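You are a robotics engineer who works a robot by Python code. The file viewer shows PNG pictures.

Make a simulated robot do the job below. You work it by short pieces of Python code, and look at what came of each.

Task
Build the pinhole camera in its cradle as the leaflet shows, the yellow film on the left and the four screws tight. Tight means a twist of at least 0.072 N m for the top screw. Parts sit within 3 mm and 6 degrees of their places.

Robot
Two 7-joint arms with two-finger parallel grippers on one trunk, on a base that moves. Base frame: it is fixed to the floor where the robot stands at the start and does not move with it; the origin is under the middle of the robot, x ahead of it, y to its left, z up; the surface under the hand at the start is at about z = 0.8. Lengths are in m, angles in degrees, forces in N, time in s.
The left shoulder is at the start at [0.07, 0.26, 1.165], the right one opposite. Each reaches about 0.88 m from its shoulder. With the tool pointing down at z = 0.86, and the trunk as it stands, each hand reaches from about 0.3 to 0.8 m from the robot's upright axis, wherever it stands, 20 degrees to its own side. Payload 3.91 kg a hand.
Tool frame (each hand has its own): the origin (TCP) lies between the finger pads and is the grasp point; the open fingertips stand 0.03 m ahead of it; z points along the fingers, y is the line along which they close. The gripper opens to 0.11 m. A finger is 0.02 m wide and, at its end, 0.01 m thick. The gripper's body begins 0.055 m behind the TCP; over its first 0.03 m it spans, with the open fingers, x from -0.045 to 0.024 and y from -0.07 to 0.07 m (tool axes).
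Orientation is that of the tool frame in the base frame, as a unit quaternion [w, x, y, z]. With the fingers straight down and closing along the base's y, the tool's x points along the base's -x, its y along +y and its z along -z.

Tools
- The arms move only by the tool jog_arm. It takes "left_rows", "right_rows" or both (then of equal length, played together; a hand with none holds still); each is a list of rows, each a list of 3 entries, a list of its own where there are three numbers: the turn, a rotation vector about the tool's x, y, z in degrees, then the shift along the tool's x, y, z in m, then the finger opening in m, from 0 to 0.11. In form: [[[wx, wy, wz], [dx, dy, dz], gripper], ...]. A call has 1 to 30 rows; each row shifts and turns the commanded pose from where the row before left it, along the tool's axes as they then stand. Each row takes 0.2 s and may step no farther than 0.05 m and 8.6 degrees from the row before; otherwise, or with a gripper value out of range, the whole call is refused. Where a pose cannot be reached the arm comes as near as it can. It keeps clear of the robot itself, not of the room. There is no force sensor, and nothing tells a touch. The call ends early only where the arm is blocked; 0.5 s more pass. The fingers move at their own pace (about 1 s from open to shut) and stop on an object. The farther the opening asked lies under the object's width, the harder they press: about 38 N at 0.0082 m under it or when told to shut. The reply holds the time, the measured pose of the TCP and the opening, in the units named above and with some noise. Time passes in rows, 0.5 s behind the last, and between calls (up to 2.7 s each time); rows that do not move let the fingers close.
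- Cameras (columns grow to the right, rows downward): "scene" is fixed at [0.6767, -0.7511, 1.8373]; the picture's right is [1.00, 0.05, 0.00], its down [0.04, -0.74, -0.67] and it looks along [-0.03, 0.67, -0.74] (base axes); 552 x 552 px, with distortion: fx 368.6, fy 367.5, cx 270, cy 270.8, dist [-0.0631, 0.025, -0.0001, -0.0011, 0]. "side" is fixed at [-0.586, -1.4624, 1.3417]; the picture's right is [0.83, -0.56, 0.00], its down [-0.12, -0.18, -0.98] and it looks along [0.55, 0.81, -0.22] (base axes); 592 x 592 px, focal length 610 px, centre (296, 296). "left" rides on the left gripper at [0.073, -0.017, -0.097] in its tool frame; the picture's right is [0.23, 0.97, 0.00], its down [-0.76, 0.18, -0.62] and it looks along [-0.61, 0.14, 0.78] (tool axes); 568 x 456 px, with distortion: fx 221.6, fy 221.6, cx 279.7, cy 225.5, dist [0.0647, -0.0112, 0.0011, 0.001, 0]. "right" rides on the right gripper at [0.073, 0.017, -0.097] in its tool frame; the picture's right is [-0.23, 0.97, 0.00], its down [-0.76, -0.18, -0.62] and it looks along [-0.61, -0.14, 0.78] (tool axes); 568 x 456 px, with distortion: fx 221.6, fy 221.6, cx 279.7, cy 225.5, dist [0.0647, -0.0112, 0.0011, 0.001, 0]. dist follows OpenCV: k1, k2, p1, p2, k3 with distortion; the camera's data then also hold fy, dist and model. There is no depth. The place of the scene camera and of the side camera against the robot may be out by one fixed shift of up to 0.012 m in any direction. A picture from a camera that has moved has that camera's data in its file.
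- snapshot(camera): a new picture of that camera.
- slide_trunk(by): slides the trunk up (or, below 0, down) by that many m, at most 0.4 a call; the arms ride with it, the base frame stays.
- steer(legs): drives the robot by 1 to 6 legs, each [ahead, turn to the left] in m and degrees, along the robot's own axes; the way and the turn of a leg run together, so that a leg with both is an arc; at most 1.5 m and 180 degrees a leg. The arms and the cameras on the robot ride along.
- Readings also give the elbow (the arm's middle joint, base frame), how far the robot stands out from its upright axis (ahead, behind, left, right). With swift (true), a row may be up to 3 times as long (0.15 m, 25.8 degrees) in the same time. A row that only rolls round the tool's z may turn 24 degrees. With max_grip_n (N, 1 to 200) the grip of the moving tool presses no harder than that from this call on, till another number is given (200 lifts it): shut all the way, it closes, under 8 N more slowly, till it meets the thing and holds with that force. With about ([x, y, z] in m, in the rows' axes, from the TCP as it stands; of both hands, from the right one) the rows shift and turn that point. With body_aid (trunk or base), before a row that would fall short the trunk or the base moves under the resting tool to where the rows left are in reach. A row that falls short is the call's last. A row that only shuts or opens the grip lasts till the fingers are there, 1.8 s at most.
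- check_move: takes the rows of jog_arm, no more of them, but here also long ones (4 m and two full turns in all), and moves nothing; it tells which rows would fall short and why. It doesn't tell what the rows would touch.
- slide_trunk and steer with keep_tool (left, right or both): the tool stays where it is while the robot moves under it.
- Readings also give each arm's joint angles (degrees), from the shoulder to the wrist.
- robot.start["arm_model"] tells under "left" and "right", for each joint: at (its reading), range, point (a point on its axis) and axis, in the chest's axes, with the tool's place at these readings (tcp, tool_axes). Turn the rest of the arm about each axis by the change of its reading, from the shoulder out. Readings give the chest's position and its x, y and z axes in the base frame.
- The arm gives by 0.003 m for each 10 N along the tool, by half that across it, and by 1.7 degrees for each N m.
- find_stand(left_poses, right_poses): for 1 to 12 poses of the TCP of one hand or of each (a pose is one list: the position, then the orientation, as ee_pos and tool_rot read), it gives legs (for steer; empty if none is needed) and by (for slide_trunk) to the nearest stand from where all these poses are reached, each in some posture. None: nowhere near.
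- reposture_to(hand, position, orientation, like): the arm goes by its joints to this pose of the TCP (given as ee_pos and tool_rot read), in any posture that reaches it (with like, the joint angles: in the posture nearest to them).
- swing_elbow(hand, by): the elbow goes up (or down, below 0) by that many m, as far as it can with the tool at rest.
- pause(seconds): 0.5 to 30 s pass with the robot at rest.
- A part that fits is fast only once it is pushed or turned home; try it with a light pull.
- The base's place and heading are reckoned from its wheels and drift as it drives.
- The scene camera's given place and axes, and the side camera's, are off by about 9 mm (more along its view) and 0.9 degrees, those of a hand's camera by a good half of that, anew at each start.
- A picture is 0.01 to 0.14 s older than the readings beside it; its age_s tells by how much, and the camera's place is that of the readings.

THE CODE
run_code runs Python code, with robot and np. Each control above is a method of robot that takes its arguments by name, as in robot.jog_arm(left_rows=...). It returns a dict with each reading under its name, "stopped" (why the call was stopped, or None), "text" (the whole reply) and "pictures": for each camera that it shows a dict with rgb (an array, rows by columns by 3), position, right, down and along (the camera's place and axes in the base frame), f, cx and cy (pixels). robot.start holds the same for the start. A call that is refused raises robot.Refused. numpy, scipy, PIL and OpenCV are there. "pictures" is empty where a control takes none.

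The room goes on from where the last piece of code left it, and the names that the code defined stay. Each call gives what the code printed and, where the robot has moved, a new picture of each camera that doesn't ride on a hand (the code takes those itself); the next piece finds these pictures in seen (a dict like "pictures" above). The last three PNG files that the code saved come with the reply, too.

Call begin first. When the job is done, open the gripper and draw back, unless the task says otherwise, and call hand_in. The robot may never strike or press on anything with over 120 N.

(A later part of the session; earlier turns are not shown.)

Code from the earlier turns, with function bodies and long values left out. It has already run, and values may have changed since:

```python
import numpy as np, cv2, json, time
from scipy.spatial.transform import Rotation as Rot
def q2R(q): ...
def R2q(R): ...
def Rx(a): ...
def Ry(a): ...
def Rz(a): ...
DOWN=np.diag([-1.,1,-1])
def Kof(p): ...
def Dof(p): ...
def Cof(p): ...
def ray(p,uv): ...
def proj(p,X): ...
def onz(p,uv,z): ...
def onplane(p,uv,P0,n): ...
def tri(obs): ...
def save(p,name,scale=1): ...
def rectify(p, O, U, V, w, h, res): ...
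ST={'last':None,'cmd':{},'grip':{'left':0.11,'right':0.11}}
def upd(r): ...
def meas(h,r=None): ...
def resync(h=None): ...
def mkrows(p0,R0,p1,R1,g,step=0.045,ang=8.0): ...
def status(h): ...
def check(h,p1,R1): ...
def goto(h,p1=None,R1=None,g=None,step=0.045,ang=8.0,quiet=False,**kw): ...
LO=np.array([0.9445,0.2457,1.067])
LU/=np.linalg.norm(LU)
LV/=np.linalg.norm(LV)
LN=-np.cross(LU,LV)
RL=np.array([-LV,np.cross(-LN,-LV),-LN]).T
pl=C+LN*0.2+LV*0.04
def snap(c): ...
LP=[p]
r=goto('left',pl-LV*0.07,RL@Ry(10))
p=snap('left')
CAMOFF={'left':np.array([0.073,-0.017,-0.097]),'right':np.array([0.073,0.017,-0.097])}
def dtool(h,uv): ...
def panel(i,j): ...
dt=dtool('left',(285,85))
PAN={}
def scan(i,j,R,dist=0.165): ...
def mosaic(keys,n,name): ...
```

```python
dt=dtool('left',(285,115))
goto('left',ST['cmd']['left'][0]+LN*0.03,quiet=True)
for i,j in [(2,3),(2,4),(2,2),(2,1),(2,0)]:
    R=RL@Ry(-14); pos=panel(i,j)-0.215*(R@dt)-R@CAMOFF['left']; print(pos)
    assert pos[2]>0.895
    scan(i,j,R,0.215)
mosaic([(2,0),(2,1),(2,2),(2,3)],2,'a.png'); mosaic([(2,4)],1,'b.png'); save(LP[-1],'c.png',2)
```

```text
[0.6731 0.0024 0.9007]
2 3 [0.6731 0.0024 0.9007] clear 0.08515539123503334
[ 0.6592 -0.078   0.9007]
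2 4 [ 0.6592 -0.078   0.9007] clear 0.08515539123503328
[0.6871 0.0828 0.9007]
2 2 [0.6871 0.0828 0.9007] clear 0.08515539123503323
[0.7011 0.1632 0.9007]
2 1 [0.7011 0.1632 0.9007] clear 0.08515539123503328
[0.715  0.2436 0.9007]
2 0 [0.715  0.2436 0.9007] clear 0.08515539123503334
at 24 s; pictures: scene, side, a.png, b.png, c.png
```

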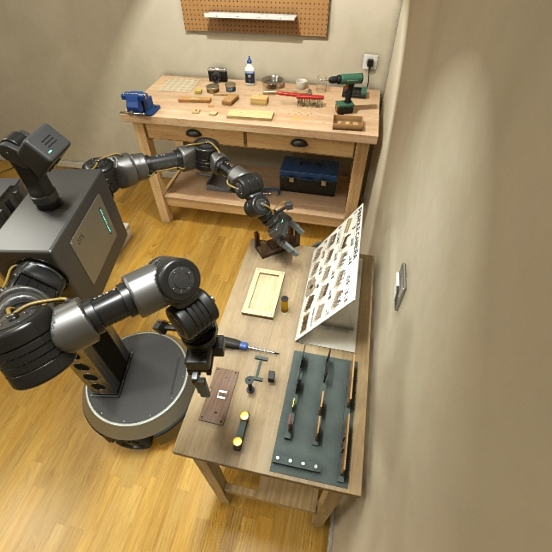

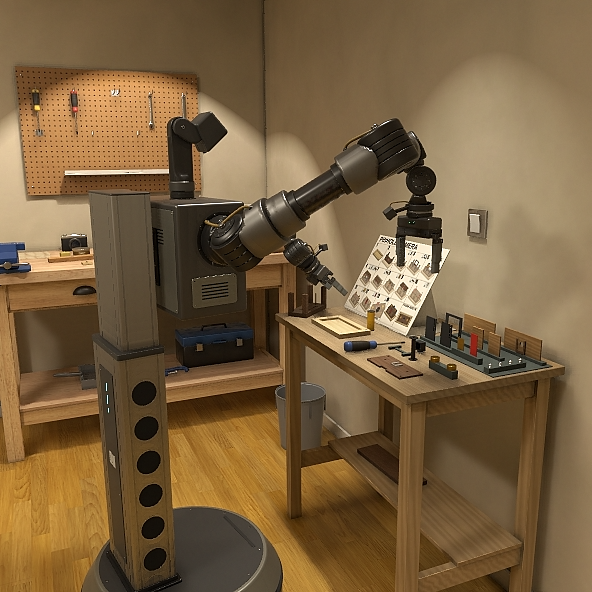

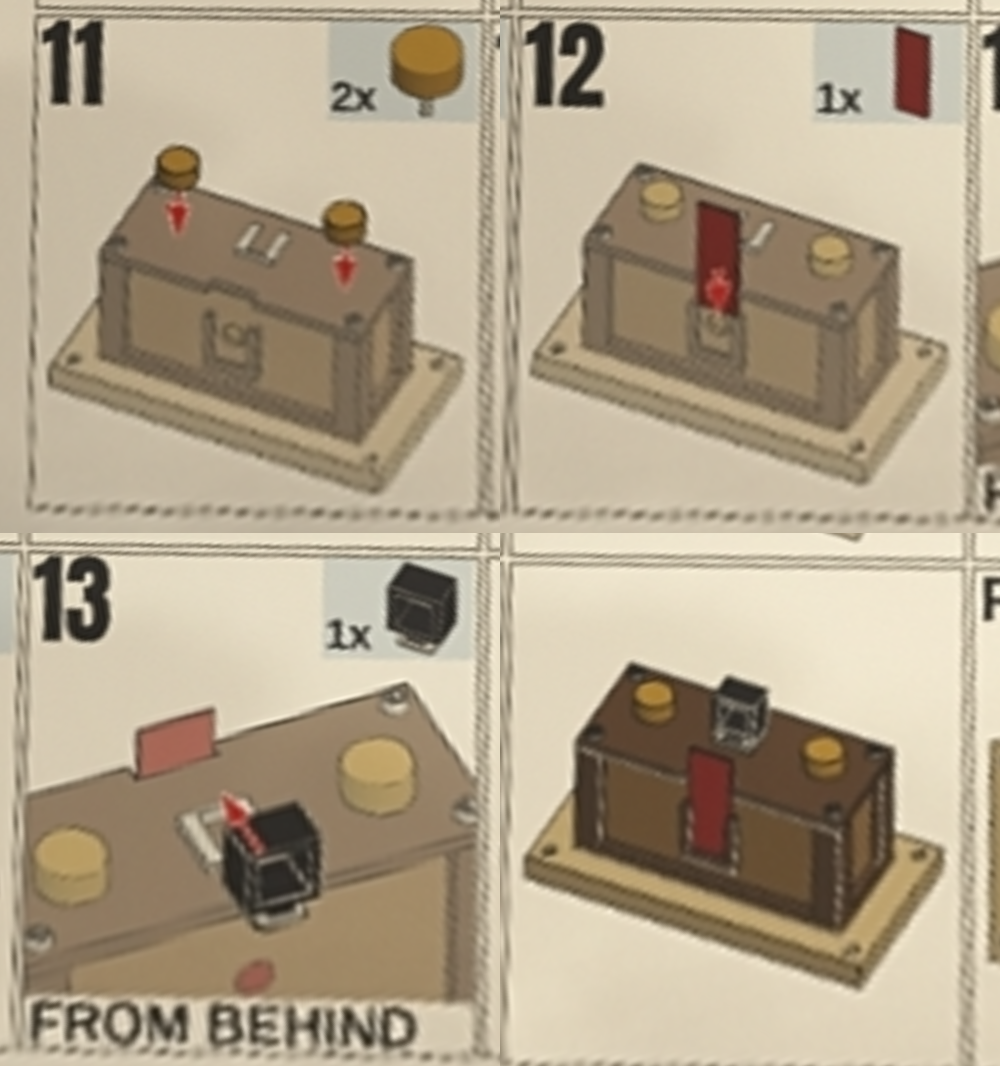

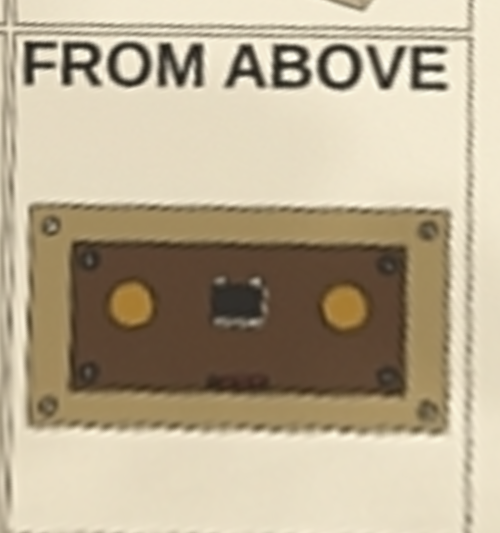

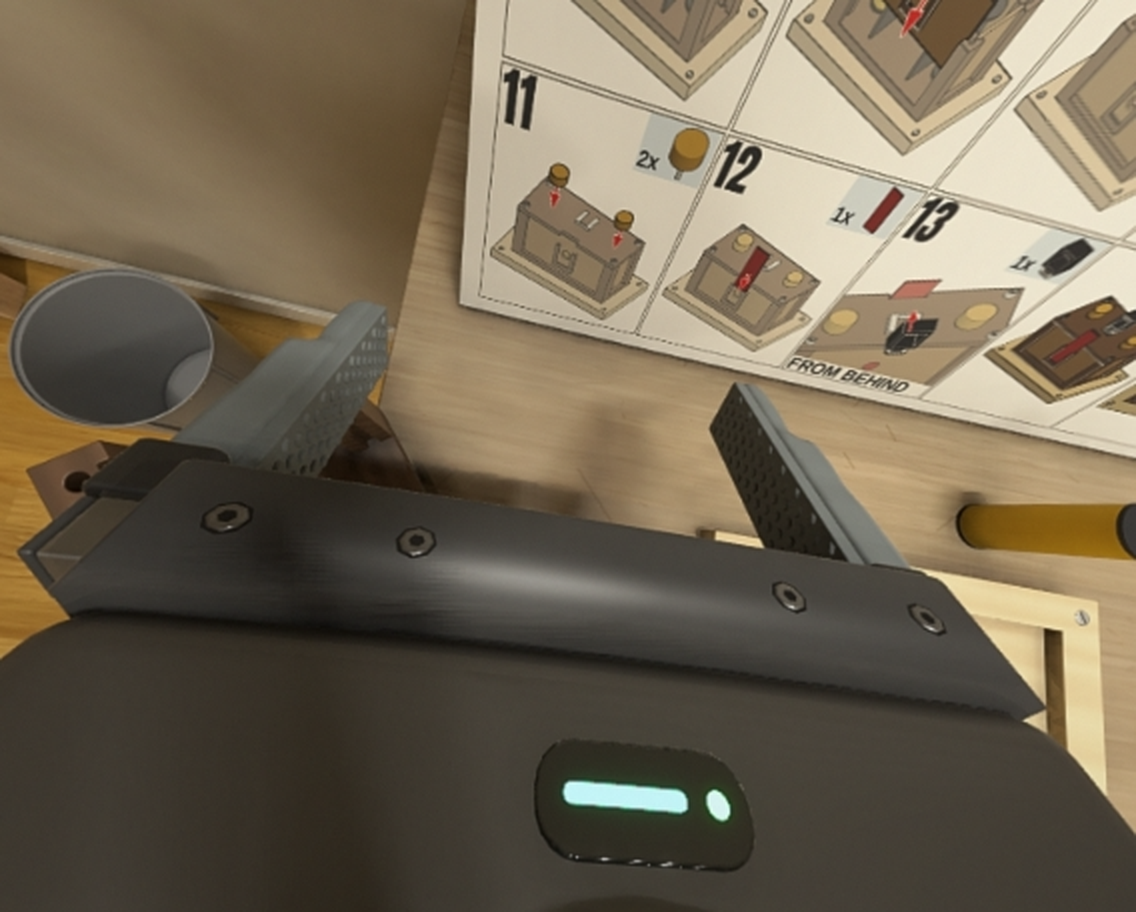

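```python
status('left')
p0,R0=ST['cmd']['left']
goto('left',p0+np.array([0,0,0.04]),step=0.01)
goto('left',p0+np.array([-0.02,0,0.14]),step=0.03)
def crop(p,box,name,scale=4):
    x0,y0,x1,y1=box
    save(p['rgb'][y0:y1,x0:x1],name,scale)
s=snap('scene'); crop(s,(220,200,380,350),'a.png',6)
s=snap('side'); crop(s,(260,260,420,370),'b.png',6)
```

```text
left t 23.9 pos [0.7151 0.2484 0.9005] err mm [ 0.1  4.8 -0.2] rot err [-0.06  0.13 -0.06] open 0.11 J [81.7, 38.9, -90.9, 89.1, -42.1, -32.8, -64.8] stop None
left t 25.2 pos [0.7142 0.2441 0.9393] err mm [-0.8  0.5 -1.4] rot err [-0.1   0.24  0.04] open 0.11 J [85.3, 38.9, -88.8, 90.9, -48.6, -32.0, -60.9] stop None
left t 26.7 pos [0.6944 0.2447 1.0377] err mm [-0.6  1.1 -3. ] rot err [-0.15  0.25 -0.11] open 0.11 J [95.8, 39.8, -85.4, 96.6, -63.4, -27.7, -50.2] stop None
at 27 s; pictures: scene, side, a.png, b.png
```

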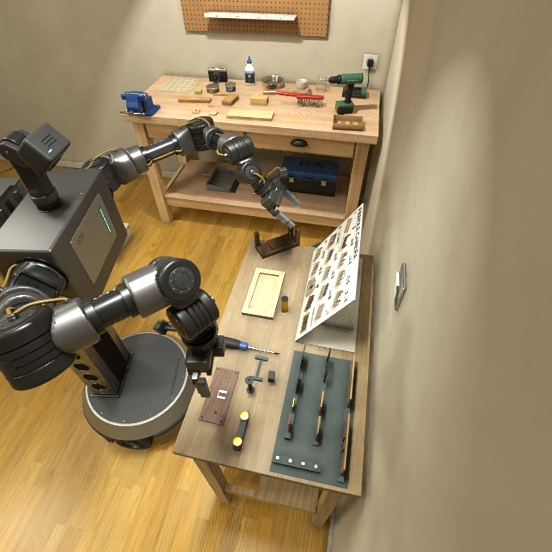

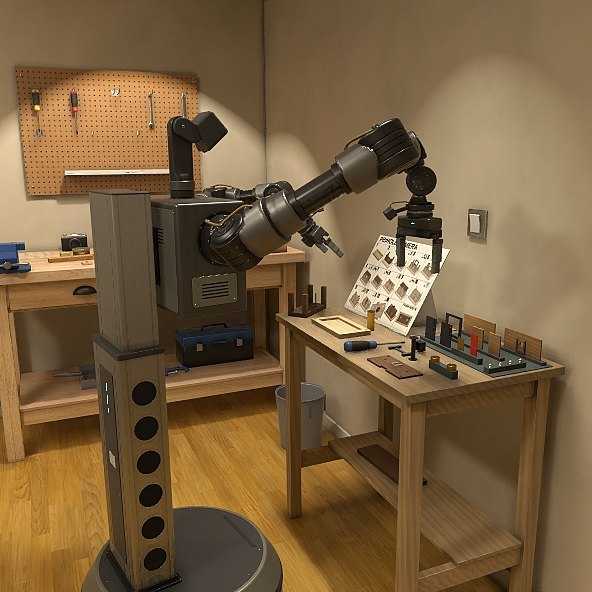

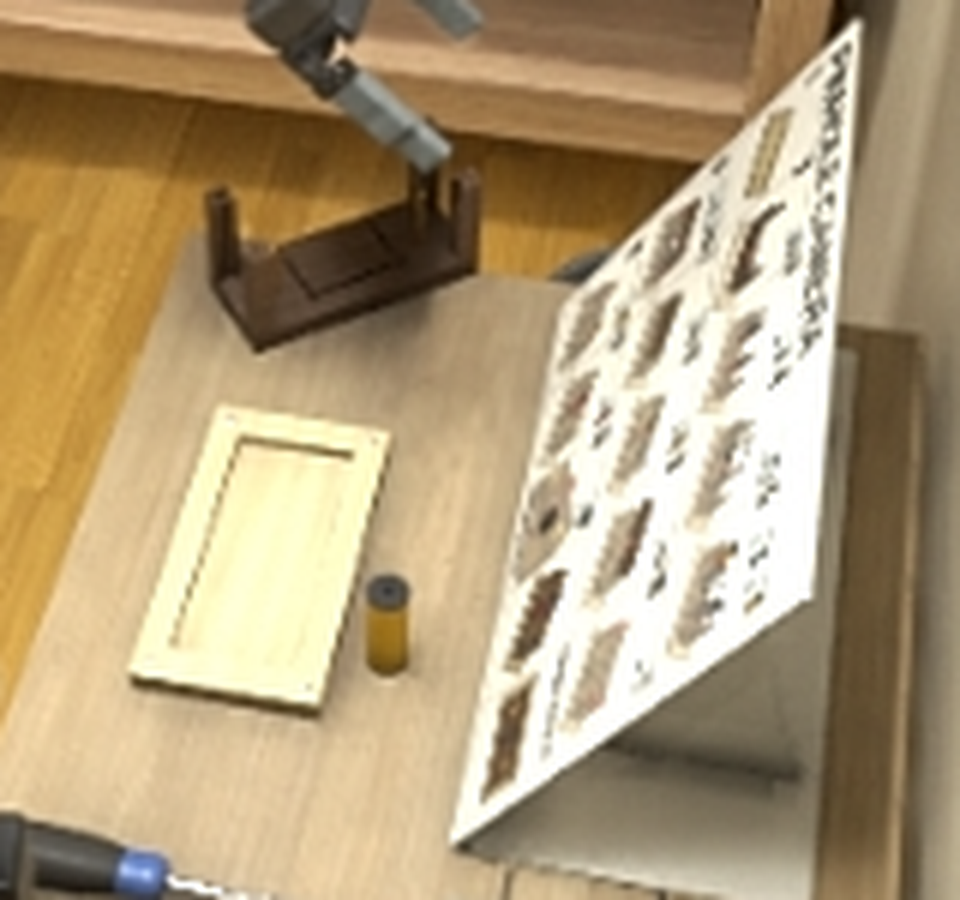

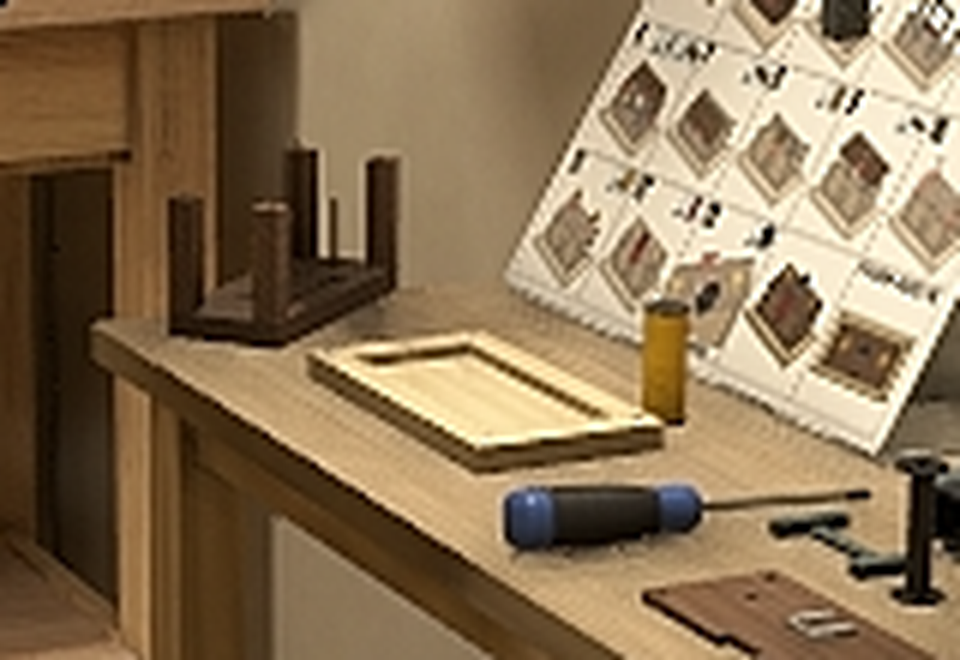

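```python
lib3 = r'''
from scipy.optimize import least_squares
AM=robot.start['arm_model']
def fk(h,q,full=False):
    m=AM[h]; R=np.eye(3); t=np.zeros(3); pts=[]; axs=[]
    for i in range(7):
        a=np.array(m['axis'][i]); a=a/np.linalg.norm(a); P=np.array(m['point'][i])
        pts.append(R@P+t); axs.append(R@a)
        Ri=cv2.Rodrigues(a*np.radians(q[i]-m['at'][i]))[0]
        t=R@(P-Ri@P)+t; R=R@Ri
    p=R@np.array(m['tcp'])+t; Rt=R@np.array(m['tool_axes']).T
    return (p,Rt,np.array(pts),np.array(axs)) if full else (p,Rt)
def ik(h,p,R,q0,iters=80,margin=2):
    rg=np.array(AM[h]['range']); lo=rg[:,0]+margin; hi=rg[:,1]-margin; q=np.clip(np.array(q0,float),lo,hi); mid=rg.mean(1); half=(rg[:,1]-rg[:,0])/2
    for it in range(iters):
        pp,Rt,pts,axs=fk(h,q,True)
        e=np.r_[p-pp,0.2*cv2.Rodrigues(R@Rt.T)[0].ravel()]
        J=np.vstack([np.cross(axs,pp-pts).T,0.2*axs.T])
        free=np.ones(7,bool)
        for k in range(3):
            Jf=J*free; Ji=Jf.T@np.linalg.inv(Jf@Jf.T+1e-5*np.eye(6))
            g=-((q-mid)/half)**5*0.15*(it<iters-15)*free
            dq=Ji@e+(np.eye(7)-Ji@Jf)@g
            bad=((q<=lo)&(dq<0))|((q>=hi)&(dq>0))
            if not (bad&free).any(): break
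            free&=~bad
        dq=np.degrees(dq); m=np.abs(dq).max()
        if m>12: dq*=12/m
        q=np.clip(q+dq,lo,hi)
    pp,Rt=fk(h,q)
    return q,np.linalg.norm(np.r_[p-pp,0.2*cv2.Rodrigues(R@Rt.T)[0].ravel()])
'''
open('lib3.py','w').write(lib3); exec(lib3)
r=ST['last']
for h in ['left','right']:
    p,R=fk(h,r[h+'_joint angles']); print(p+np.array(r['chest position']),meas(h)[0])
TA=-9.8
def Rdown(yaw): return Rz(yaw)@DOWN
tg={'far1':(0.885,-0.27,0.89),'far2':(0.85,-0.44,0.89),'far2hi':(0.85,-0.44,0.98),'scr':(0.77,-0.5,0.86),'top':(0.507,-0.317,0.84),'crL':(0.63,0.15,0.90),'crLhi':(0.65,0.15,1.10),'crRhi':(0.57,-0.01,1.10),'cr':(0.58,0.07,0.9)}
for stand in [(0.15,-0.1,-10),(0.2,-0.12,-10),(0.2,-0.15,0),(0.24,-0.16,0)]:
  for cz in [1.165,1.25]:
    out=[]
    for n,P in tg.items():
        Rb=Rz(stand[2]); pc=Rb.T@(np.array(P)-np.array([stand[0],stand[1],cz]))
        q,e=ik('right',pc,Rb.T@Rdown(TA+90),[110,40,-110,90,-70,20,50],50)
        out.append(f"{n}:{e*1000:.0f}"); 
    print(stand,cz,out)
```

```text
[0.6948 0.246  1.0384] [0.6944 0.2447 1.0377]
[ 0.5118 -0.372   1.102 ] [ 0.5117 -0.3716  1.1027]
(0.15, -0.1, -10) 1.165 ['far1:88', 'far2:45', 'far2hi:52', 'scr:0', 'top:0', 'crL:192', 'crLhi:174', 'crRhi:22', 'cr:64']
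(0.15, -0.1, -10) 1.25 ['far1:92', 'far2:50', 'far2hi:45', 'scr:0', 'top:0', 'crL:179', 'crLhi:200', 'crRhi:27', 'cr:64']
(0.2, -0.12, -10) 1.165 ['far1:19', 'far2:0', 'far2hi:0', 'scr:0', 'top:0', 'crL:198', 'crLhi:206', 'crRhi:19', 'cr:75']
(0.2, -0.12, -10) 1.25 ['far1:43', 'far2:0', 'far2hi:0', 'scr:0', 'top:0', 'crL:182', 'crLhi:237', 'crRhi:29', 'cr:73']
(0.2, -0.15, 0) 1.165 ['far1:0', 'far2:0', 'far2hi:0', 'scr:0', 'top:3', 'crL:104', 'crLhi:166', 'crRhi:0', 'cr:50']
(0.2, -0.15, 0) 1.25 ['far1:0', 'far2:0', 'far2hi:0', 'scr:0', 'top:0', 'crL:150', 'crLhi:104', 'crRhi:0', 'cr:50']
(0.24, -0.16, 0) 1.165 ['far1:0', 'far2:0', 'far2hi:0', 'scr:0', 'top:24', 'crL:166', 'crLhi:178', 'crRhi:0', 'cr:61']
(0.24, -0.16, 0) 1.25 ['far1:0', 'far2:0', 'far2hi:0', 'scr:0', 'top:0', 'crL:166', 'crLhi:110', 'crRhi:14', 'cr:59']
at 27 s; pictures: none, as the robot has not moved
```

```python
# fast workspace by sampling q1..q4 and solving q5,q6 for a vertical tool
def batch_fk(h,Q):
    m=AM[h]; n=len(Q); R=np.tile(np.eye(3),(n,1,1)); t=np.zeros((n,3)); pts=[];axs=[]
    for i in range(7):
        a=np.array(m['axis'][i]); a=a/np.linalg.norm(a); P=np.array(m['point'][i])
        pts.append(R@P+t); axs.append(R@a)
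        Ri=Rot.from_rotvec(np.radians(Q[:,i]-m['at'][i])[:,None]*a).as_matrix()
        t=np.einsum('nij,nj->ni',R,P-Ri@P)+t; R=R@Ri
    return R@np.array(m['tcp'])+t,R@np.array(m['tool_axes']).T,np.array(pts),np.array(axs)
rng=np.random.default_rng(0)
h='right'; rg=np.array(AM[h]['range'])
N=600000
Q=rng.uniform(rg[:,0]+3,rg[:,1]-3,(N,7)); Q[:,4:]=0
p,R,pts,axs=batch_fk(h,Q)
a5=axs[4]; z0=R[:,:,2]; a6=axs[5]
print((a5*z0).sum(1)[:3],(a6*z0).sum(1)[:3],(a5*a6).sum(1)[:3])
d=np.array([0,0,-1.])
s6=(np.cross(a6,z0)@d); 
q6=np.degrees(np.arcsin(np.clip(s6,-1,1)))
q5=np.degrees(np.arctan2(np.cross(a5,z0)@d,z0@d))
Q[:,4]=q5;Q[:,5]=q6
ok=(np.abs(q5)<81); Q=Q[ok]
p,R,pts,axs=batch_fk(h,Q); print(R[:3,:,2],len(Q))
WS=dict(Q=Q,p=p,R=R,elb=pts[3])
for zz in [-0.5,-0.4,-0.3,-0.2,-0.1]:
    m=(np.abs(p[:,2]-zz)<0.015)
    print('z',zz,' y from +0.25 to -0.6 step .05 ; x range')
    print(' '.join((lambda s:f"{yy:+.2f}:{s.min():.2f}-{s.max():.2f}" if len(s) else '-')(p[m&(np.abs(p[:,1]-yy)<0.012)&(p[:,0]>0.1),0]) for yy in np.arange(0.25,-0.61,-0.05)))
```

```text
[-0.0001 -0.0001 -0.0001] [0.0001 0.0001 0.0001] [-0.0001 -0.0001 -0.0001]
[[ 0.      0.0001 -1.    ]
 [ 0.     -0.     -1.    ]
 [ 0.     -0.     -1.    ]] 244904
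z -0.5  y from +0.25 to -0.6 step .05 ; x range
- - - +0.10:0.35-0.46 +0.05:0.22-0.56 +0.00:0.16-0.61 -0.05:0.15-0.65 -0.10:0.15-0.66 -0.15:0.15-0.66 -0.20:0.14-0.68 -0.25:0.10-0.68 -0.30:0.10-0.68 -0.35:0.10-0.67 -0.40:0.10-0.67 -0.45:0.10-0.66 -0.50:0.10-0.63 -0.55:0.10-0.60 -0.60:0.10-0.59
z -0.4  y from +0.25 to -0.6 step .05 ; x range
- - - +0.10:0.39-0.50 +0.05:0.29-0.59 +0.00:0.21-0.65 -0.05:0.22-0.64 -0.10:0.21-0.70 -0.15:0.27-0.69 -0.20:0.29-0.69 -0.25:0.30-0.70 -0.30:0.28-0.70 -0.35:0.26-0.72 -0.40:0.23-0.72 -0.45:0.11-0.69 -0.50:0.11-0.68 -0.55:0.10-0.66 -0.60:0.10-0.60
z -0.3  y from +0.25 to -0.6 step .05 ; x range
- - - +0.10:0.34-0.52 +0.05:0.32-0.55 +0.00:0.29-0.64 -0.05:0.26-0.67 -0.10:0.29-0.68 -0.15:0.33-0.69 -0.20:0.35-0.74 -0.25:0.37-0.70 -0.30:0.35-0.74 -0.35:0.34-0.70 -0.40:0.31-0.69 -0.45:0.26-0.70 -0.50:0.19-0.66 -0.55:0.10-0.64 -0.60:0.10-0.61
z -0.2  y from +0.25 to -0.6 step .05 ; x range
- - - +0.10:0.32-0.45 +0.05:0.22-0.60 +0.00:0.27-0.61 -0.05:0.28-0.66 -0.10:0.32-0.67 -0.15:0.35-0.66 -0.20:0.37-0.69 -0.25:0.37-0.70 -0.30:0.37-0.70 -0.35:0.36-0.70 -0.40:0.34-0.69 -0.45:0.31-0.67 -0.50:0.24-0.66 -0.55:0.12-0.63 -0.60:0.10-0.59
z -0.1  y from +0.25 to -0.6 step .05 ; x range
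- - - +0.10:0.19-0.52 +0.05:0.11-0.50 +0.00:0.17-0.62 -0.05:0.26-0.65 -0.10:0.32-0.66 -0.15:0.34-0.67 -0.20:0.35-0.66 -0.25:0.35-0.68 -0.30:0.35-0.68 -0.35:0.34-0.66 -0.40:0.32-0.65 -0.45:0.28-0.61 -0.50:0.21-0.64 -0.55:0.10-0.61 -0.60:0.11-0.59
at 27 s; pictures: none, as the robot has not moved
```

```python
print(check('left',[0.48,0.27,1.08],Rdown(180)))
print(check('left',[0.48,0.27,1.08],Rdown(90)))
print(check('left',[0.48,0.27,1.08],Rdown(-90)))
goto('left',[0.62,0.26,1.08])
for R in [Rdown(180),Rdown(-90),Rdown(90)]:
    print(check('left',[0.48,0.27,1.08],R))
```

```text
every row is in reach
every row is in reach
every row is in reach
left t 27.5 pos [0.6187 0.2592 1.0766] err mm [-1.3 -0.8 -3.4] rot err [-0.01  0.02  0.09] open 0.11 J [104.4, 46.3, -87.2, 114.8, -72.5, -25.3, -34.7] stop None
every row is in reach
every row is in reach
every row is in reach
at 28 s; pictures: scene, side
```

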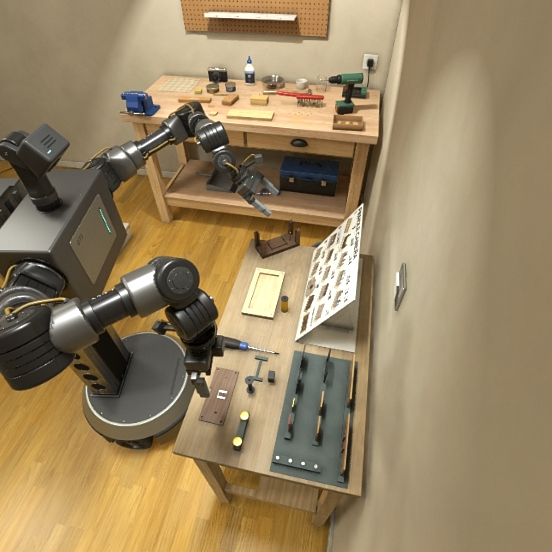

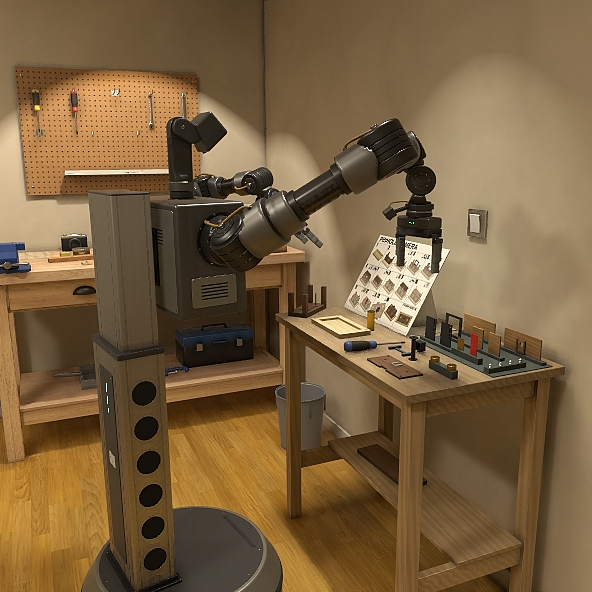

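```python
goto('left',[0.46,0.27,1.05],Rdown(180))
goto('right',[0.45,-0.42,1.05])
r=upd(robot.slide_trunk(by=0.11)); print(r['stopped'])
r=upd(robot.steer(legs=[[0,10],[0.2,0]])); print(r['text'])
r=upd(robot.pause(seconds=1)); resync(); status('left'); status('right')
```

```text
left t 29.2 pos [0.4587 0.2689 1.0488] err mm [-1.3 -1.1 -1.2] rot err [0. 0. 0.] open 0.11 J [130.6, 37.0, -119.3, 119.4, -71.8, 26.0, -11.7] stop None
right t 30.4 pos [ 0.4492 -0.421   1.0509] err mm [-0.8 -1.   0.9] rot err [ 0.   -0.11 -0.  ] open 0.1101 J [140.7, 52.6, -134.9, 113.1, -77.4, 25.3, 141.6] stop None
None
time: 35.1
left_ee_pos: [0.6009, 0.3818, 1.1579]
left_tool_rot: [0.002, 0.996, 0.09, -0.001]
left_opening: 0.11
left_joint angles: [130.8, 37.0, -119.5, 119.4, -71.6, 26.1, -11.7]
left_elbow: [0.4271, 0.5517, 1.4669]
right_ee_pos: [0.7164, -0.2975, 1.16]
right_tool_rot: [-0.002, -0.089, 0.996, 0.0]
right_opening: 0.1101
right_joint angles: [140.9, 52.2, -135.3, 112.9, -77.1, 25.6, 141.6]
right_elbow: [0.5361, -0.4593, 1.4561]
trunk travel left (down, up): [-0.784, 0.156]
robot x, y, heading: [0.1998, 0.0348, 10.2]
stands out: [0.561, 0.284, 0.544, 0.629]
chest position: [0.1995, 0.035, 1.2736]
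chest axes: [[0.984, 0.1782, -0.0022], [-0.1782, 0.984, -0.0001], [0.0021, 0.0005, 1.0]]
left t 36.1 pos [0.6    0.3815 1.1589] err mm [0. 0. 0.] rot err [0. 0. 0.] open 0.11 J [130.8, 37.0, -119.5, 119.4, -71.6, 26.1, -11.7] stop None
right t 36.1 pos [ 0.7141 -0.299   1.1603] err mm [0. 0. 0.] rot err [0. 0. 0.] open 0.1101 J [140.9, 52.2, -135.3, 112.9, -77.2, 25.6, 141.6] stop None
at 36 s; pictures: scene, side
```

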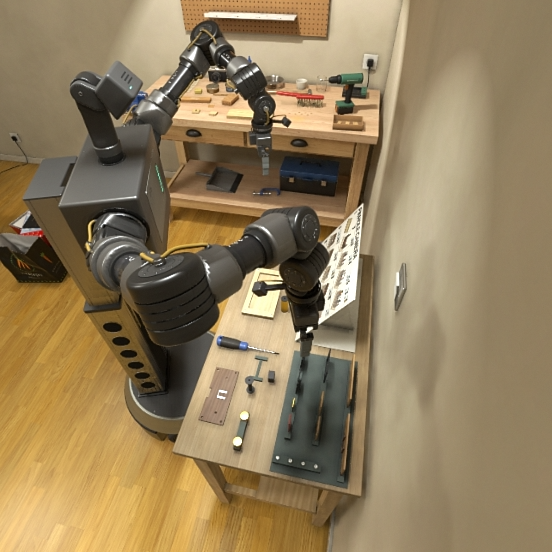

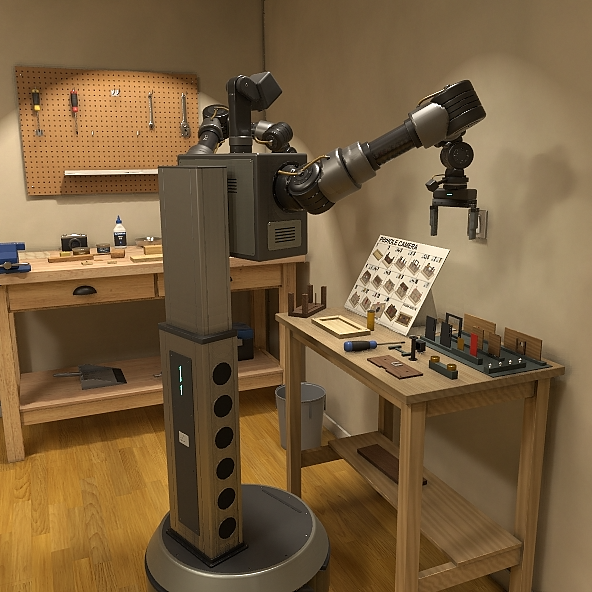

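```python
lib4 = r'''
import pickle
TA=-9.8
def Rdown(yaw): return Rz(yaw)@DOWN
def boxpts(x,y,z,s=0.012):
    ax=[np.linspace(a,b,max(2,int(np.ceil((b-a)/s))+1)) for a,b in (x,y,z)]
    G=np.stack(np.meshgrid(*ax,indexing='ij'),-1)
    m=np.zeros(G.shape[:3],bool); m[[0,-1]]=1; m[:,[0,-1]]=1; m[:,:,[0,-1]]=1
    return G[m]
def grip_pts(h,g):
    s=1 if h=='right' else -1
    P=[boxpts((-.01,.01),(g/2,g/2+.012),(-0.0,.03),.006),boxpts((-.01,.01),(-g/2-.012,-g/2),(0,.03),.006),
       boxpts((-.012,.012),(g/2,g/2+.022),(-.055,0),.01),boxpts((-.012,.012),(-g/2-.022,-g/2),(-.055,0),.01),
       boxpts((-.045,.024),(-.08,.08),(-.085,-.055)),boxpts((-.05,.045),(-.07,.07),(-.135,-.085),.02),
       boxpts((.045,.105),(s*.017-.03,s*.017+.03),(-.13,-.075),.015),boxpts((-.055,.055),(-.055,.055),(-.30,-.135),.028)]
    return np.vstack(P)
OBS={}
def addbox(n,c,half,R): OBS[n]=(np.array(c,float),np.array(half,float),R)
def clear1(P,skip=()):
    out={}
    for n,(c,hf,R) in OBS.items():
        if n in skip: continue
        d=np.abs((P-c)@R)-hf
        out[n]=float((np.linalg.norm(np.maximum(d,0),axis=1)+np.minimum(d.max(1),0)).min())
    return out
def pathclear(h,p1,R1,g=None,skip=(),extra=None):
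    p0,R0=ST['cmd'][h]; g=max(ST['grip'][h],g or 0)
    G=grip_pts(h,g)
    if extra is not None: G=np.vstack([G,extra])
    rv=Rot.from_matrix(R0.T@R1).as_rotvec(); n=int(max(np.linalg.norm(p1-p0)/0.012,np.linalg.norm(rv)/0.12))+1
    o='left' if h=='right' else 'right'; po,Ro=ST['cmd'][o]; Go=grip_pts(o,ST['grip'][o])@Ro.T+po
    from scipy.spatial import cKDTree
    T=cKDTree(Go); best=(9,None)
    for t in np.linspace(0,1,n+1)[1:]:
        R=R0@Rot.from_rotvec(rv*t).as_matrix(); P=G@R.T+p0+(p1-p0)*t
        c=clear1(P,skip)
        if 'other' not in skip: c['other']=float(T.query(P,distance_upper_bound=0.2)[0].min())-0.005
        k=min(c,key=c.get)
        if c[k]<best[0]: best=(c[k],k)
    return best
def go(h,p1=None,R1=None,g=None,minclear=0.015,skip=(),extra=None,**kw):
    p0,R0=ST['cmd'][h]
    p1=p0 if p1 is None else np.array(p1,float); R1=R0 if R1 is None else R1
    c=pathclear(h,p1,R1,g,skip,extra)
    if c[0]<minclear: raise RuntimeError(f'clearance {c} to {p1}')
    t=check(h,p1,R1)
    if 'every row' not in t: raise RuntimeError(t)
    return goto(h,p1,R1,g,**kw)
def settle(s=0.6):
    return upd(robot.pause(seconds=s))
def avgpose(h,n=3):
    ps=[];Rs=[]
    for i in range(n):
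        settle(0.5); p,R=meas(h); ps.append(p); Rs.append(R)
    return np.mean(ps,0),Rot.from_matrix(Rs).mean().as_matrix()
VIEWS=[]
def view(h,n=2,tag='',wait=0.8):
    if wait: settle(wait)
    ps=[robot.snapshot(camera=h)['pictures'][h] for i in range(n)]
    p=dict(ps[0]); p['rgb']=np.round(np.mean([x['rgb'].astype(float) for x in ps],0)).astype(np.uint8)
    p['pos0']=np.mean([x['position'] for x in ps],0); p['C0']=Rot.from_matrix([Cof(x) for x in ps]).mean().as_matrix()
    p['h']=h; p['tag']=tag; p['tcp'],p['R']=meas(h); p['open']=ST['last'][h+'_opening']; p['J']=ST['last'][h+'_joint angles']; p['cmd']=ST['cmd'][h]; p['allpos']=[x['position'] for x in ps]
    applycal(p); p['id']=len(VIEWS); VIEWS.append(p); return p
CAL={'left':np.zeros(6),'right':np.zeros(6)}
def applycal(p,cal=None):
    c=CAL[p['h']] if cal is None else cal
    C=p['C0']@Rot.from_rotvec(c[:3]).as_matrix()
    p['position']=p['pos0']+p['C0']@c[3:6]; p['right'],p['down'],p['along']=C.T
    return p
def lookpos(h,T,R,dist,tilt=-0.2):
    d=np.array([tilt,0.2*tilt*(1 if h=='right' else -1),1.]); d/=np.linalg.norm(d)
    return np.array(T)-dist*(R@d)-R@CAMOFF[h]
def sheet(ps,name,n=2,scale=1,rows=300):
    ims=[p['rgb'][:rows] if isinstance(p,dict) else p for p in ps]
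    while len(ims)%n: ims.append(np.zeros_like(ims[0]))
    save(np.vstack([np.hstack(ims[a:a+n]) for a in range(0,len(ims),n)]),name,scale)
'''
open('lib4.py','w').write(lib4); exec(lib4)
RT=Rz(TA)
addbox('table',[0.72,-0.105,0.78],[0.25,0.43,0.02],RT)
addbox('leaflet',LO+LU*0.205+LV*0.15-LN*0.02,[0.22,0.16,0.02],np.array([LU,LV,np.cross(LU,LV)]).T)
addbox('wall',[1.06,-0.15,1.2],[0.05,1.5,1.2],RT)
addbox('frame',[0.66,0.30,0.84],[0.1,0.06,0.045],Rz(30))
addbox('film',[0.69,0.0,0.835],[0.02,0.02,0.035],RT)
addbox('rack',[0.80,-0.34,0.84],[0.115,0.19,0.045],RT)
addbox('small',[0.58,-0.30,0.835],[0.09,0.18,0.035],RT)
addbox('cradle',[0.615,0.069,0.807],[0.065,0.11,0.008],RT)
L=[]
for T,yaw,tilt,d in [((0.65,0.28,0.8),180,0,0.27),((0.65,0.28,0.8),120,0,0.27),((0.65,0.28,0.8),60,0,0.27),((0.63,0.2,0.8),120,0,0.33),((0.63,0.2,0.8),180,0,0.33),((0.63,0.2,0.8),240,0,0.33)]:
    R=Rdown(yaw)@Ry(tilt); pos=lookpos('left',T,R,d)
    try: go('left',pos,R); L.append(view('left',tag='cal'))
    except RuntimeError as e: print(e)
print(L[0]['allpos'])
sheet(L,'a.png',2)
```

```text
left t 38.3 pos [0.6326 0.2744 0.9696] err mm [2.7 0.8 2. ] rot err [ 0.11 -0.23 -0.11] open 0.11 J [104.9, 19.0, -122.2, 112.0, -59.8, 3.2, -10.5] stop None
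Traceback (most recent call last):
  File "code13", line 92, in <module>
    try: go('left',pos,R); L.append(view('left',tag='cal'))
         ~~^^^^^^^^^^^^^^
Refused: row 1 steps farther than a row can; nothing moved
at 39 s; pictures: scene, side
```

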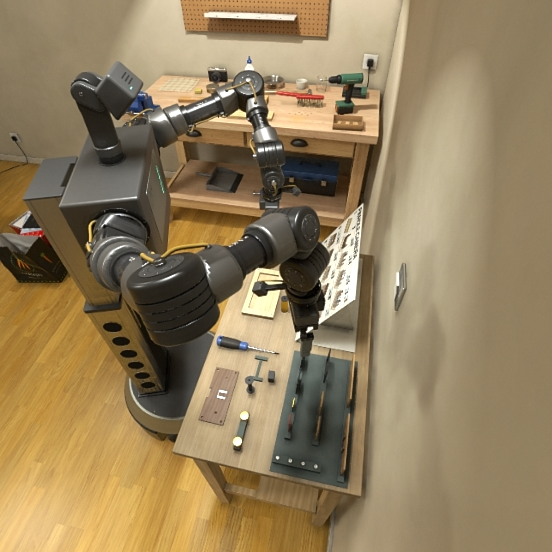

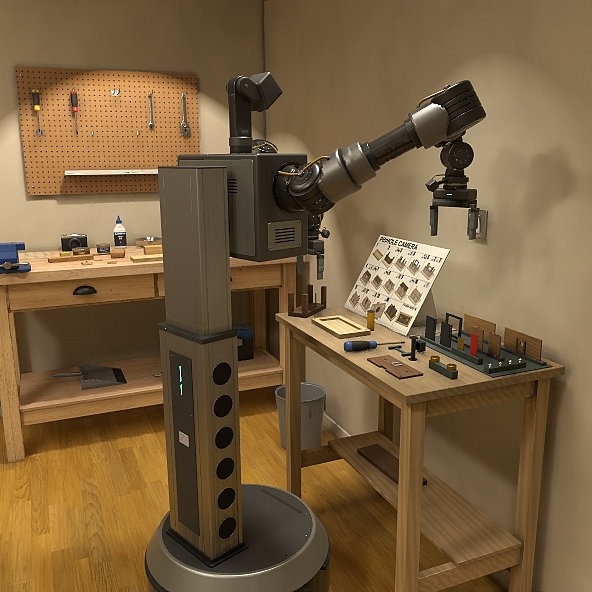

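```python
def mkrows(p0,R0,p1,R1,g,step=0.045,ang=8.0):
    rv=Rot.from_matrix(R0.T@R1).as_rotvec(degrees=True)
    a=np.linalg.norm(rv); dp=p1-p0
    if a>1 and abs(rv[2])/a>0.99999999 and np.linalg.norm(dp)<1e-9: ang=ang*2.5; rv=np.array([0,0,rv[2]]); dp=np.zeros(3)
    n=max(1,int(np.ceil(max(np.linalg.norm(dp)/step,a/ang)-1e-9)))
    rows=[]; R=R0.copy(); dR=Rot.from_rotvec(rv/n,degrees=True).as_matrix()
    for i in range(n):
        rows.append([[float(x) for x in rv/n],[float(x) for x in R.T@(dp/n)],float(g)])
        R=R@dR
    return rows
status('left')
for T,yaw,tilt,d in [((0.65,0.28,0.8),120,0,0.27),((0.65,0.28,0.8),60,0,0.27),((0.63,0.2,0.8),120,0,0.33),((0.63,0.2,0.8),180,0,0.33),((0.63,0.2,0.8),240,0,0.33)]:
    R=Rdown(yaw)@Ry(tilt); pos=lookpos('left',T,R,d)
    try: go('left',pos,R); L.append(view('left',tag='cal')); status('left')
    except RuntimeError as e: print(e)
print(L[0]['allpos'])
sheet(L,'a.png',2)
```

```text
left t 39.1 pos [0.6328 0.2742 0.9695] err mm [2.9 0.6 1.9] rot err [ 0.11 -0.23 -0.11] open 0.11 J [104.9, 19.0, -122.2, 112.0, -59.8, 3.2, -10.5] stop None
left t 41.8 pos [0.6345 0.2936 0.9665] err mm [ 0.1 -0.6 -1.1] rot err [ 0.04 -0.16  0.25] open 0.11 J [106.1, 20.8, -125.2, 111.8, -57.5, 3.6, -72.7] stop None
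left t 42.6 pos [0.6343 0.2936 0.9664] err mm [-0.1 -0.6 -1.2] rot err [-0.06 -0.1   0.25] open 0.11 J [106.1, 20.8, -125.2, 111.8, -57.5, 3.6, -72.7] stop None
left t 44.7 pos [0.6562 0.2997 0.9692] err mm [ 1.7 -0.9  1.6] rot err [-0.06  0.1   0.  ] open 0.11 J [107.1, 19.8, -127.5, 107.1, -55.5, 6.8, -136.3] stop None
left t 45.5 pos [0.6558 0.2992 0.9691] err mm [ 1.3 -1.4  1.5] rot err [-0.06  0.1   0.1 ] open 0.11 J [107.1, 19.8, -127.5, 107.2, -55.5, 6.7, -136.1] stop None
left t 47.5 pos [0.6219 0.2046 1.0263] err mm [-0.4 -0.6 -0. ] rot err [ 0.14 -0.21 -0.1 ] open 0.11 J [109.1, 11.6, -113.7, 114.3, -64.7, 8.9, -59.5] stop None
left t 48.3 pos [0.6218 0.2055 1.0258] err mm [-0.5  0.3 -0.5] rot err [ 0.04 -0.16 -0.16] open 0.11 J [109.0, 11.7, -113.8, 114.2, -64.7, 9.0, -59.8] stop None
left t 50.4 pos [0.6227 0.1947 1.0258] err mm [ 1.  -1.2 -0.5] rot err [0.23 0.11 0.11] open 0.11 J [106.2, 11.3, -108.9, 113.2, -69.6, 8.6, 0.6] stop None
left t 51.2 pos [0.6225 0.1949 1.0258] err mm [ 0.8 -1.  -0.5] rot err [0.23 0.11 0.11] open 0.11 J [106.2, 11.4, -108.9, 113.2, -69.6, 8.5, 0.6] stop None
left t 53.4 pos [0.6302 0.1908 1.0258] err mm [ 0.8  0.  -0.5] rot err [0.2  0.11 0.  ] open 0.11 J [105.1, 10.5, -108.2, 110.9, -70.5, 8.7, 59.2] stop None
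left t 54.2 pos [0.6304 0.1906 1.0257] err mm [ 1.  -0.2 -0.6] rot err [0.2  0.11 0.  ] open 0.11 J [105.1, 10.5, -108.2, 110.8, -70.5, 8.7, 59.2] stop None
[array([0.7055, 0.2912, 1.0645]), array([0.7055, 0.2912, 1.0645])]
at 54 s; pictures: scene, side, a.png
```

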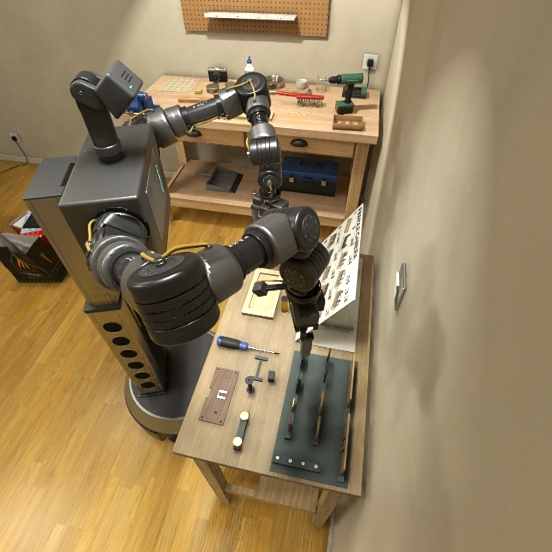

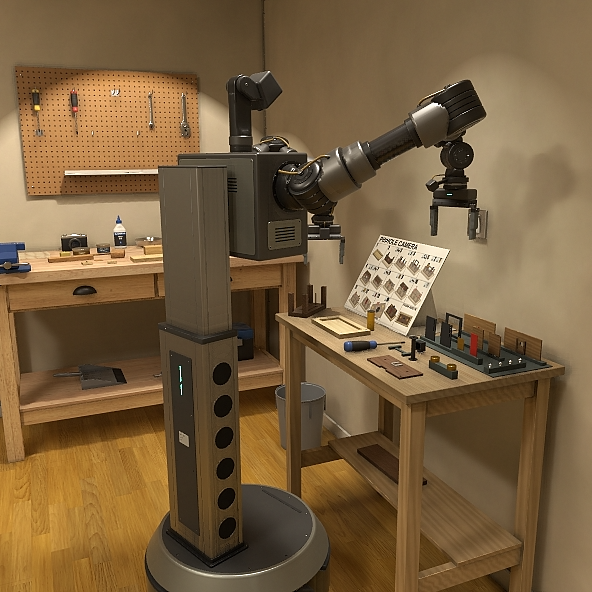

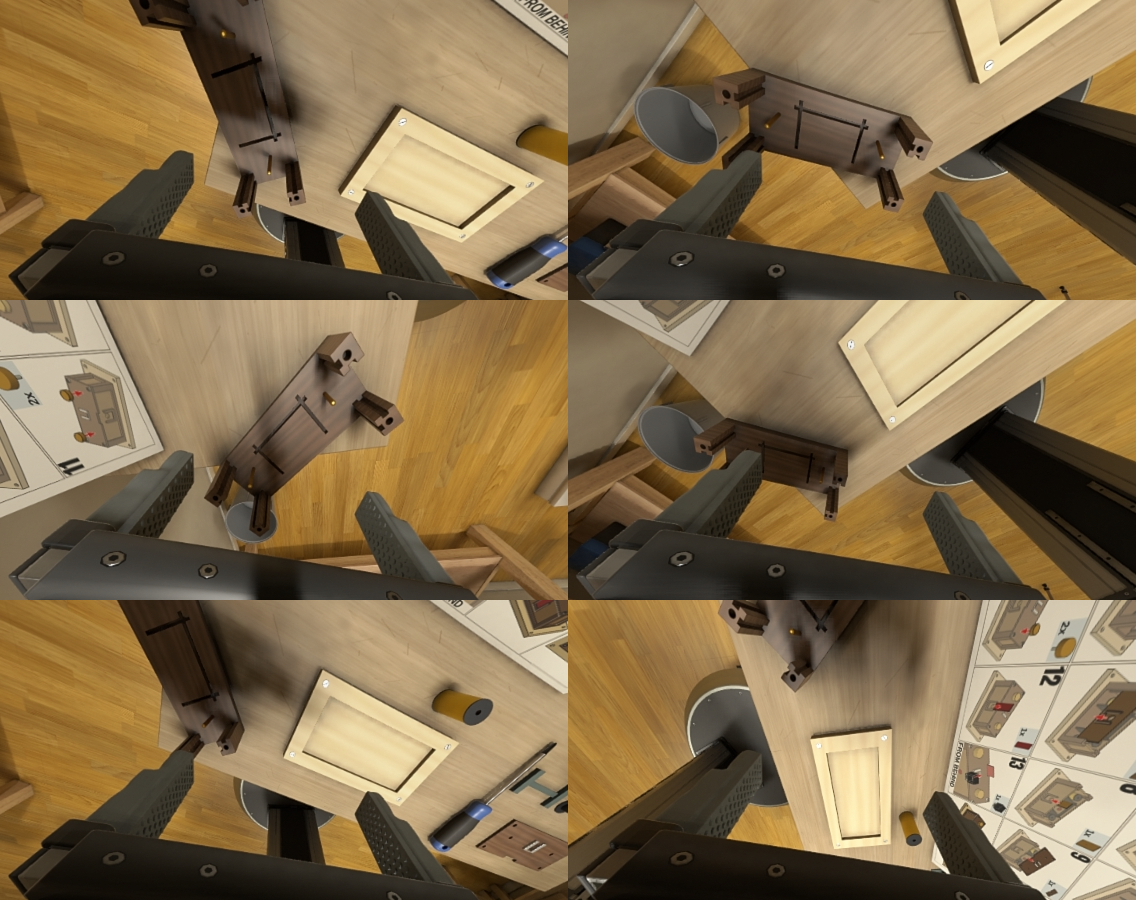

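```python
L2=[]
def tryview(h,T,R,d,lst,tag='cal',tilt=-0.2,**kw):
    pos=lookpos(h,T,R,d,tilt)
    try:
        go(h,pos,R,quiet=True,**kw); lst.append(view(h,tag=tag)); print('ok',lst[-1]['id'],pos,lst[-1]['J'])
    except RuntimeError as e: print('skip',str(e)[:170])
cr=(0.62,0.07,0.81)
for T,R,d in [(cr,Rdown(260),0.26),(cr,Rdown(300),0.28),((0.68,0.08,0.81),Rdown(340),0.3),((0.72,0.1,0.83),Ry(-25)@Rdown(300),0.30),((0.8,0.1,0.9),Ry(-40)@Rdown(260),0.28),
              ((0.8,0.1,0.9),Ry(-45)@Rdown(180),0.28),((0.72,0.1,0.83),Ry(-25)@Rdown(170),0.30),((0.8,0.14,0.9),Ry(-45)@Rdown(100),0.28),((0.68,0.1,0.81),Ry(-20)@Rdown(80),0.28),
              (cr,Rdown(80),0.25),(cr,Rx(-20)@Rdown(130),0.25),(cr,Rdown(170),0.24),(cr,Rx(-30)@Rdown(260),0.25)]:
    tryview('left',T,R,d,L2)
sheet(L2,'a.png',3,0.8)
```

```text
ok 6 [0.6229 0.0471 0.9678] [97.8, -11.6, -108.2, 94.0, -69.9, 6.1, 85.3]
ok 7 [0.6343 0.0573 0.9874] [100.7, -9.5, -107.9, 94.7, -69.5, 8.7, 124.0]
ok 8 [0.6951 0.0801 1.0069] [100.7, -8.5, -108.2, 81.2, -72.0, 13.6, 149.8]
ok 9 [0.6473 0.0903 1.0134] [107.9, -8.5, -113.3, 114.2, -68.1, -17.4, 141.3]
ok 10 [0.6881 0.0811 1.0377] [112.9, -14.1, -119.1, 113.4, -67.5, -28.7, 107.7]
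ok 11 [0.6618 0.094  1.0126] [111.2, -19.8, -124.9, 119.8, -72.7, -37.8, 42.8]
ok 12 [0.6233 0.0973 1.0022] [110.6, -11.0, -117.8, 119.8, -64.4, -19.5, 18.2]
ok 13 [0.6682 0.1568 1.019 ] [111.9, -10.5, -128.1, 126.1, -69.8, -42.7, -41.6]
ok 14 [0.6167 0.1189 0.9757] [107.7, -7.5, -121.0, 119.5, -60.5, -18.7, -77.0]
ok 15 [0.6171 0.0949 0.958 ] [103.4, -7.1, -119.6, 102.8, -56.6, 6.5, -92.0]
ok 16 [0.5991 0.1335 0.9443] [93.2, 14.9, -113.6, 114.3, -48.0, -5.3, -54.7]
ok 17 [0.5931 0.067  0.9482] [96.1, -8.6, -110.7, 102.7, -67.6, 1.0, 0.4]
ok 18 [0.6229 0.1224 0.9506] [80.0, 21.8, -95.1, 109.2, -55.5, -3.9, 63.1]
at 87 s; pictures: scene, side, a.png
```

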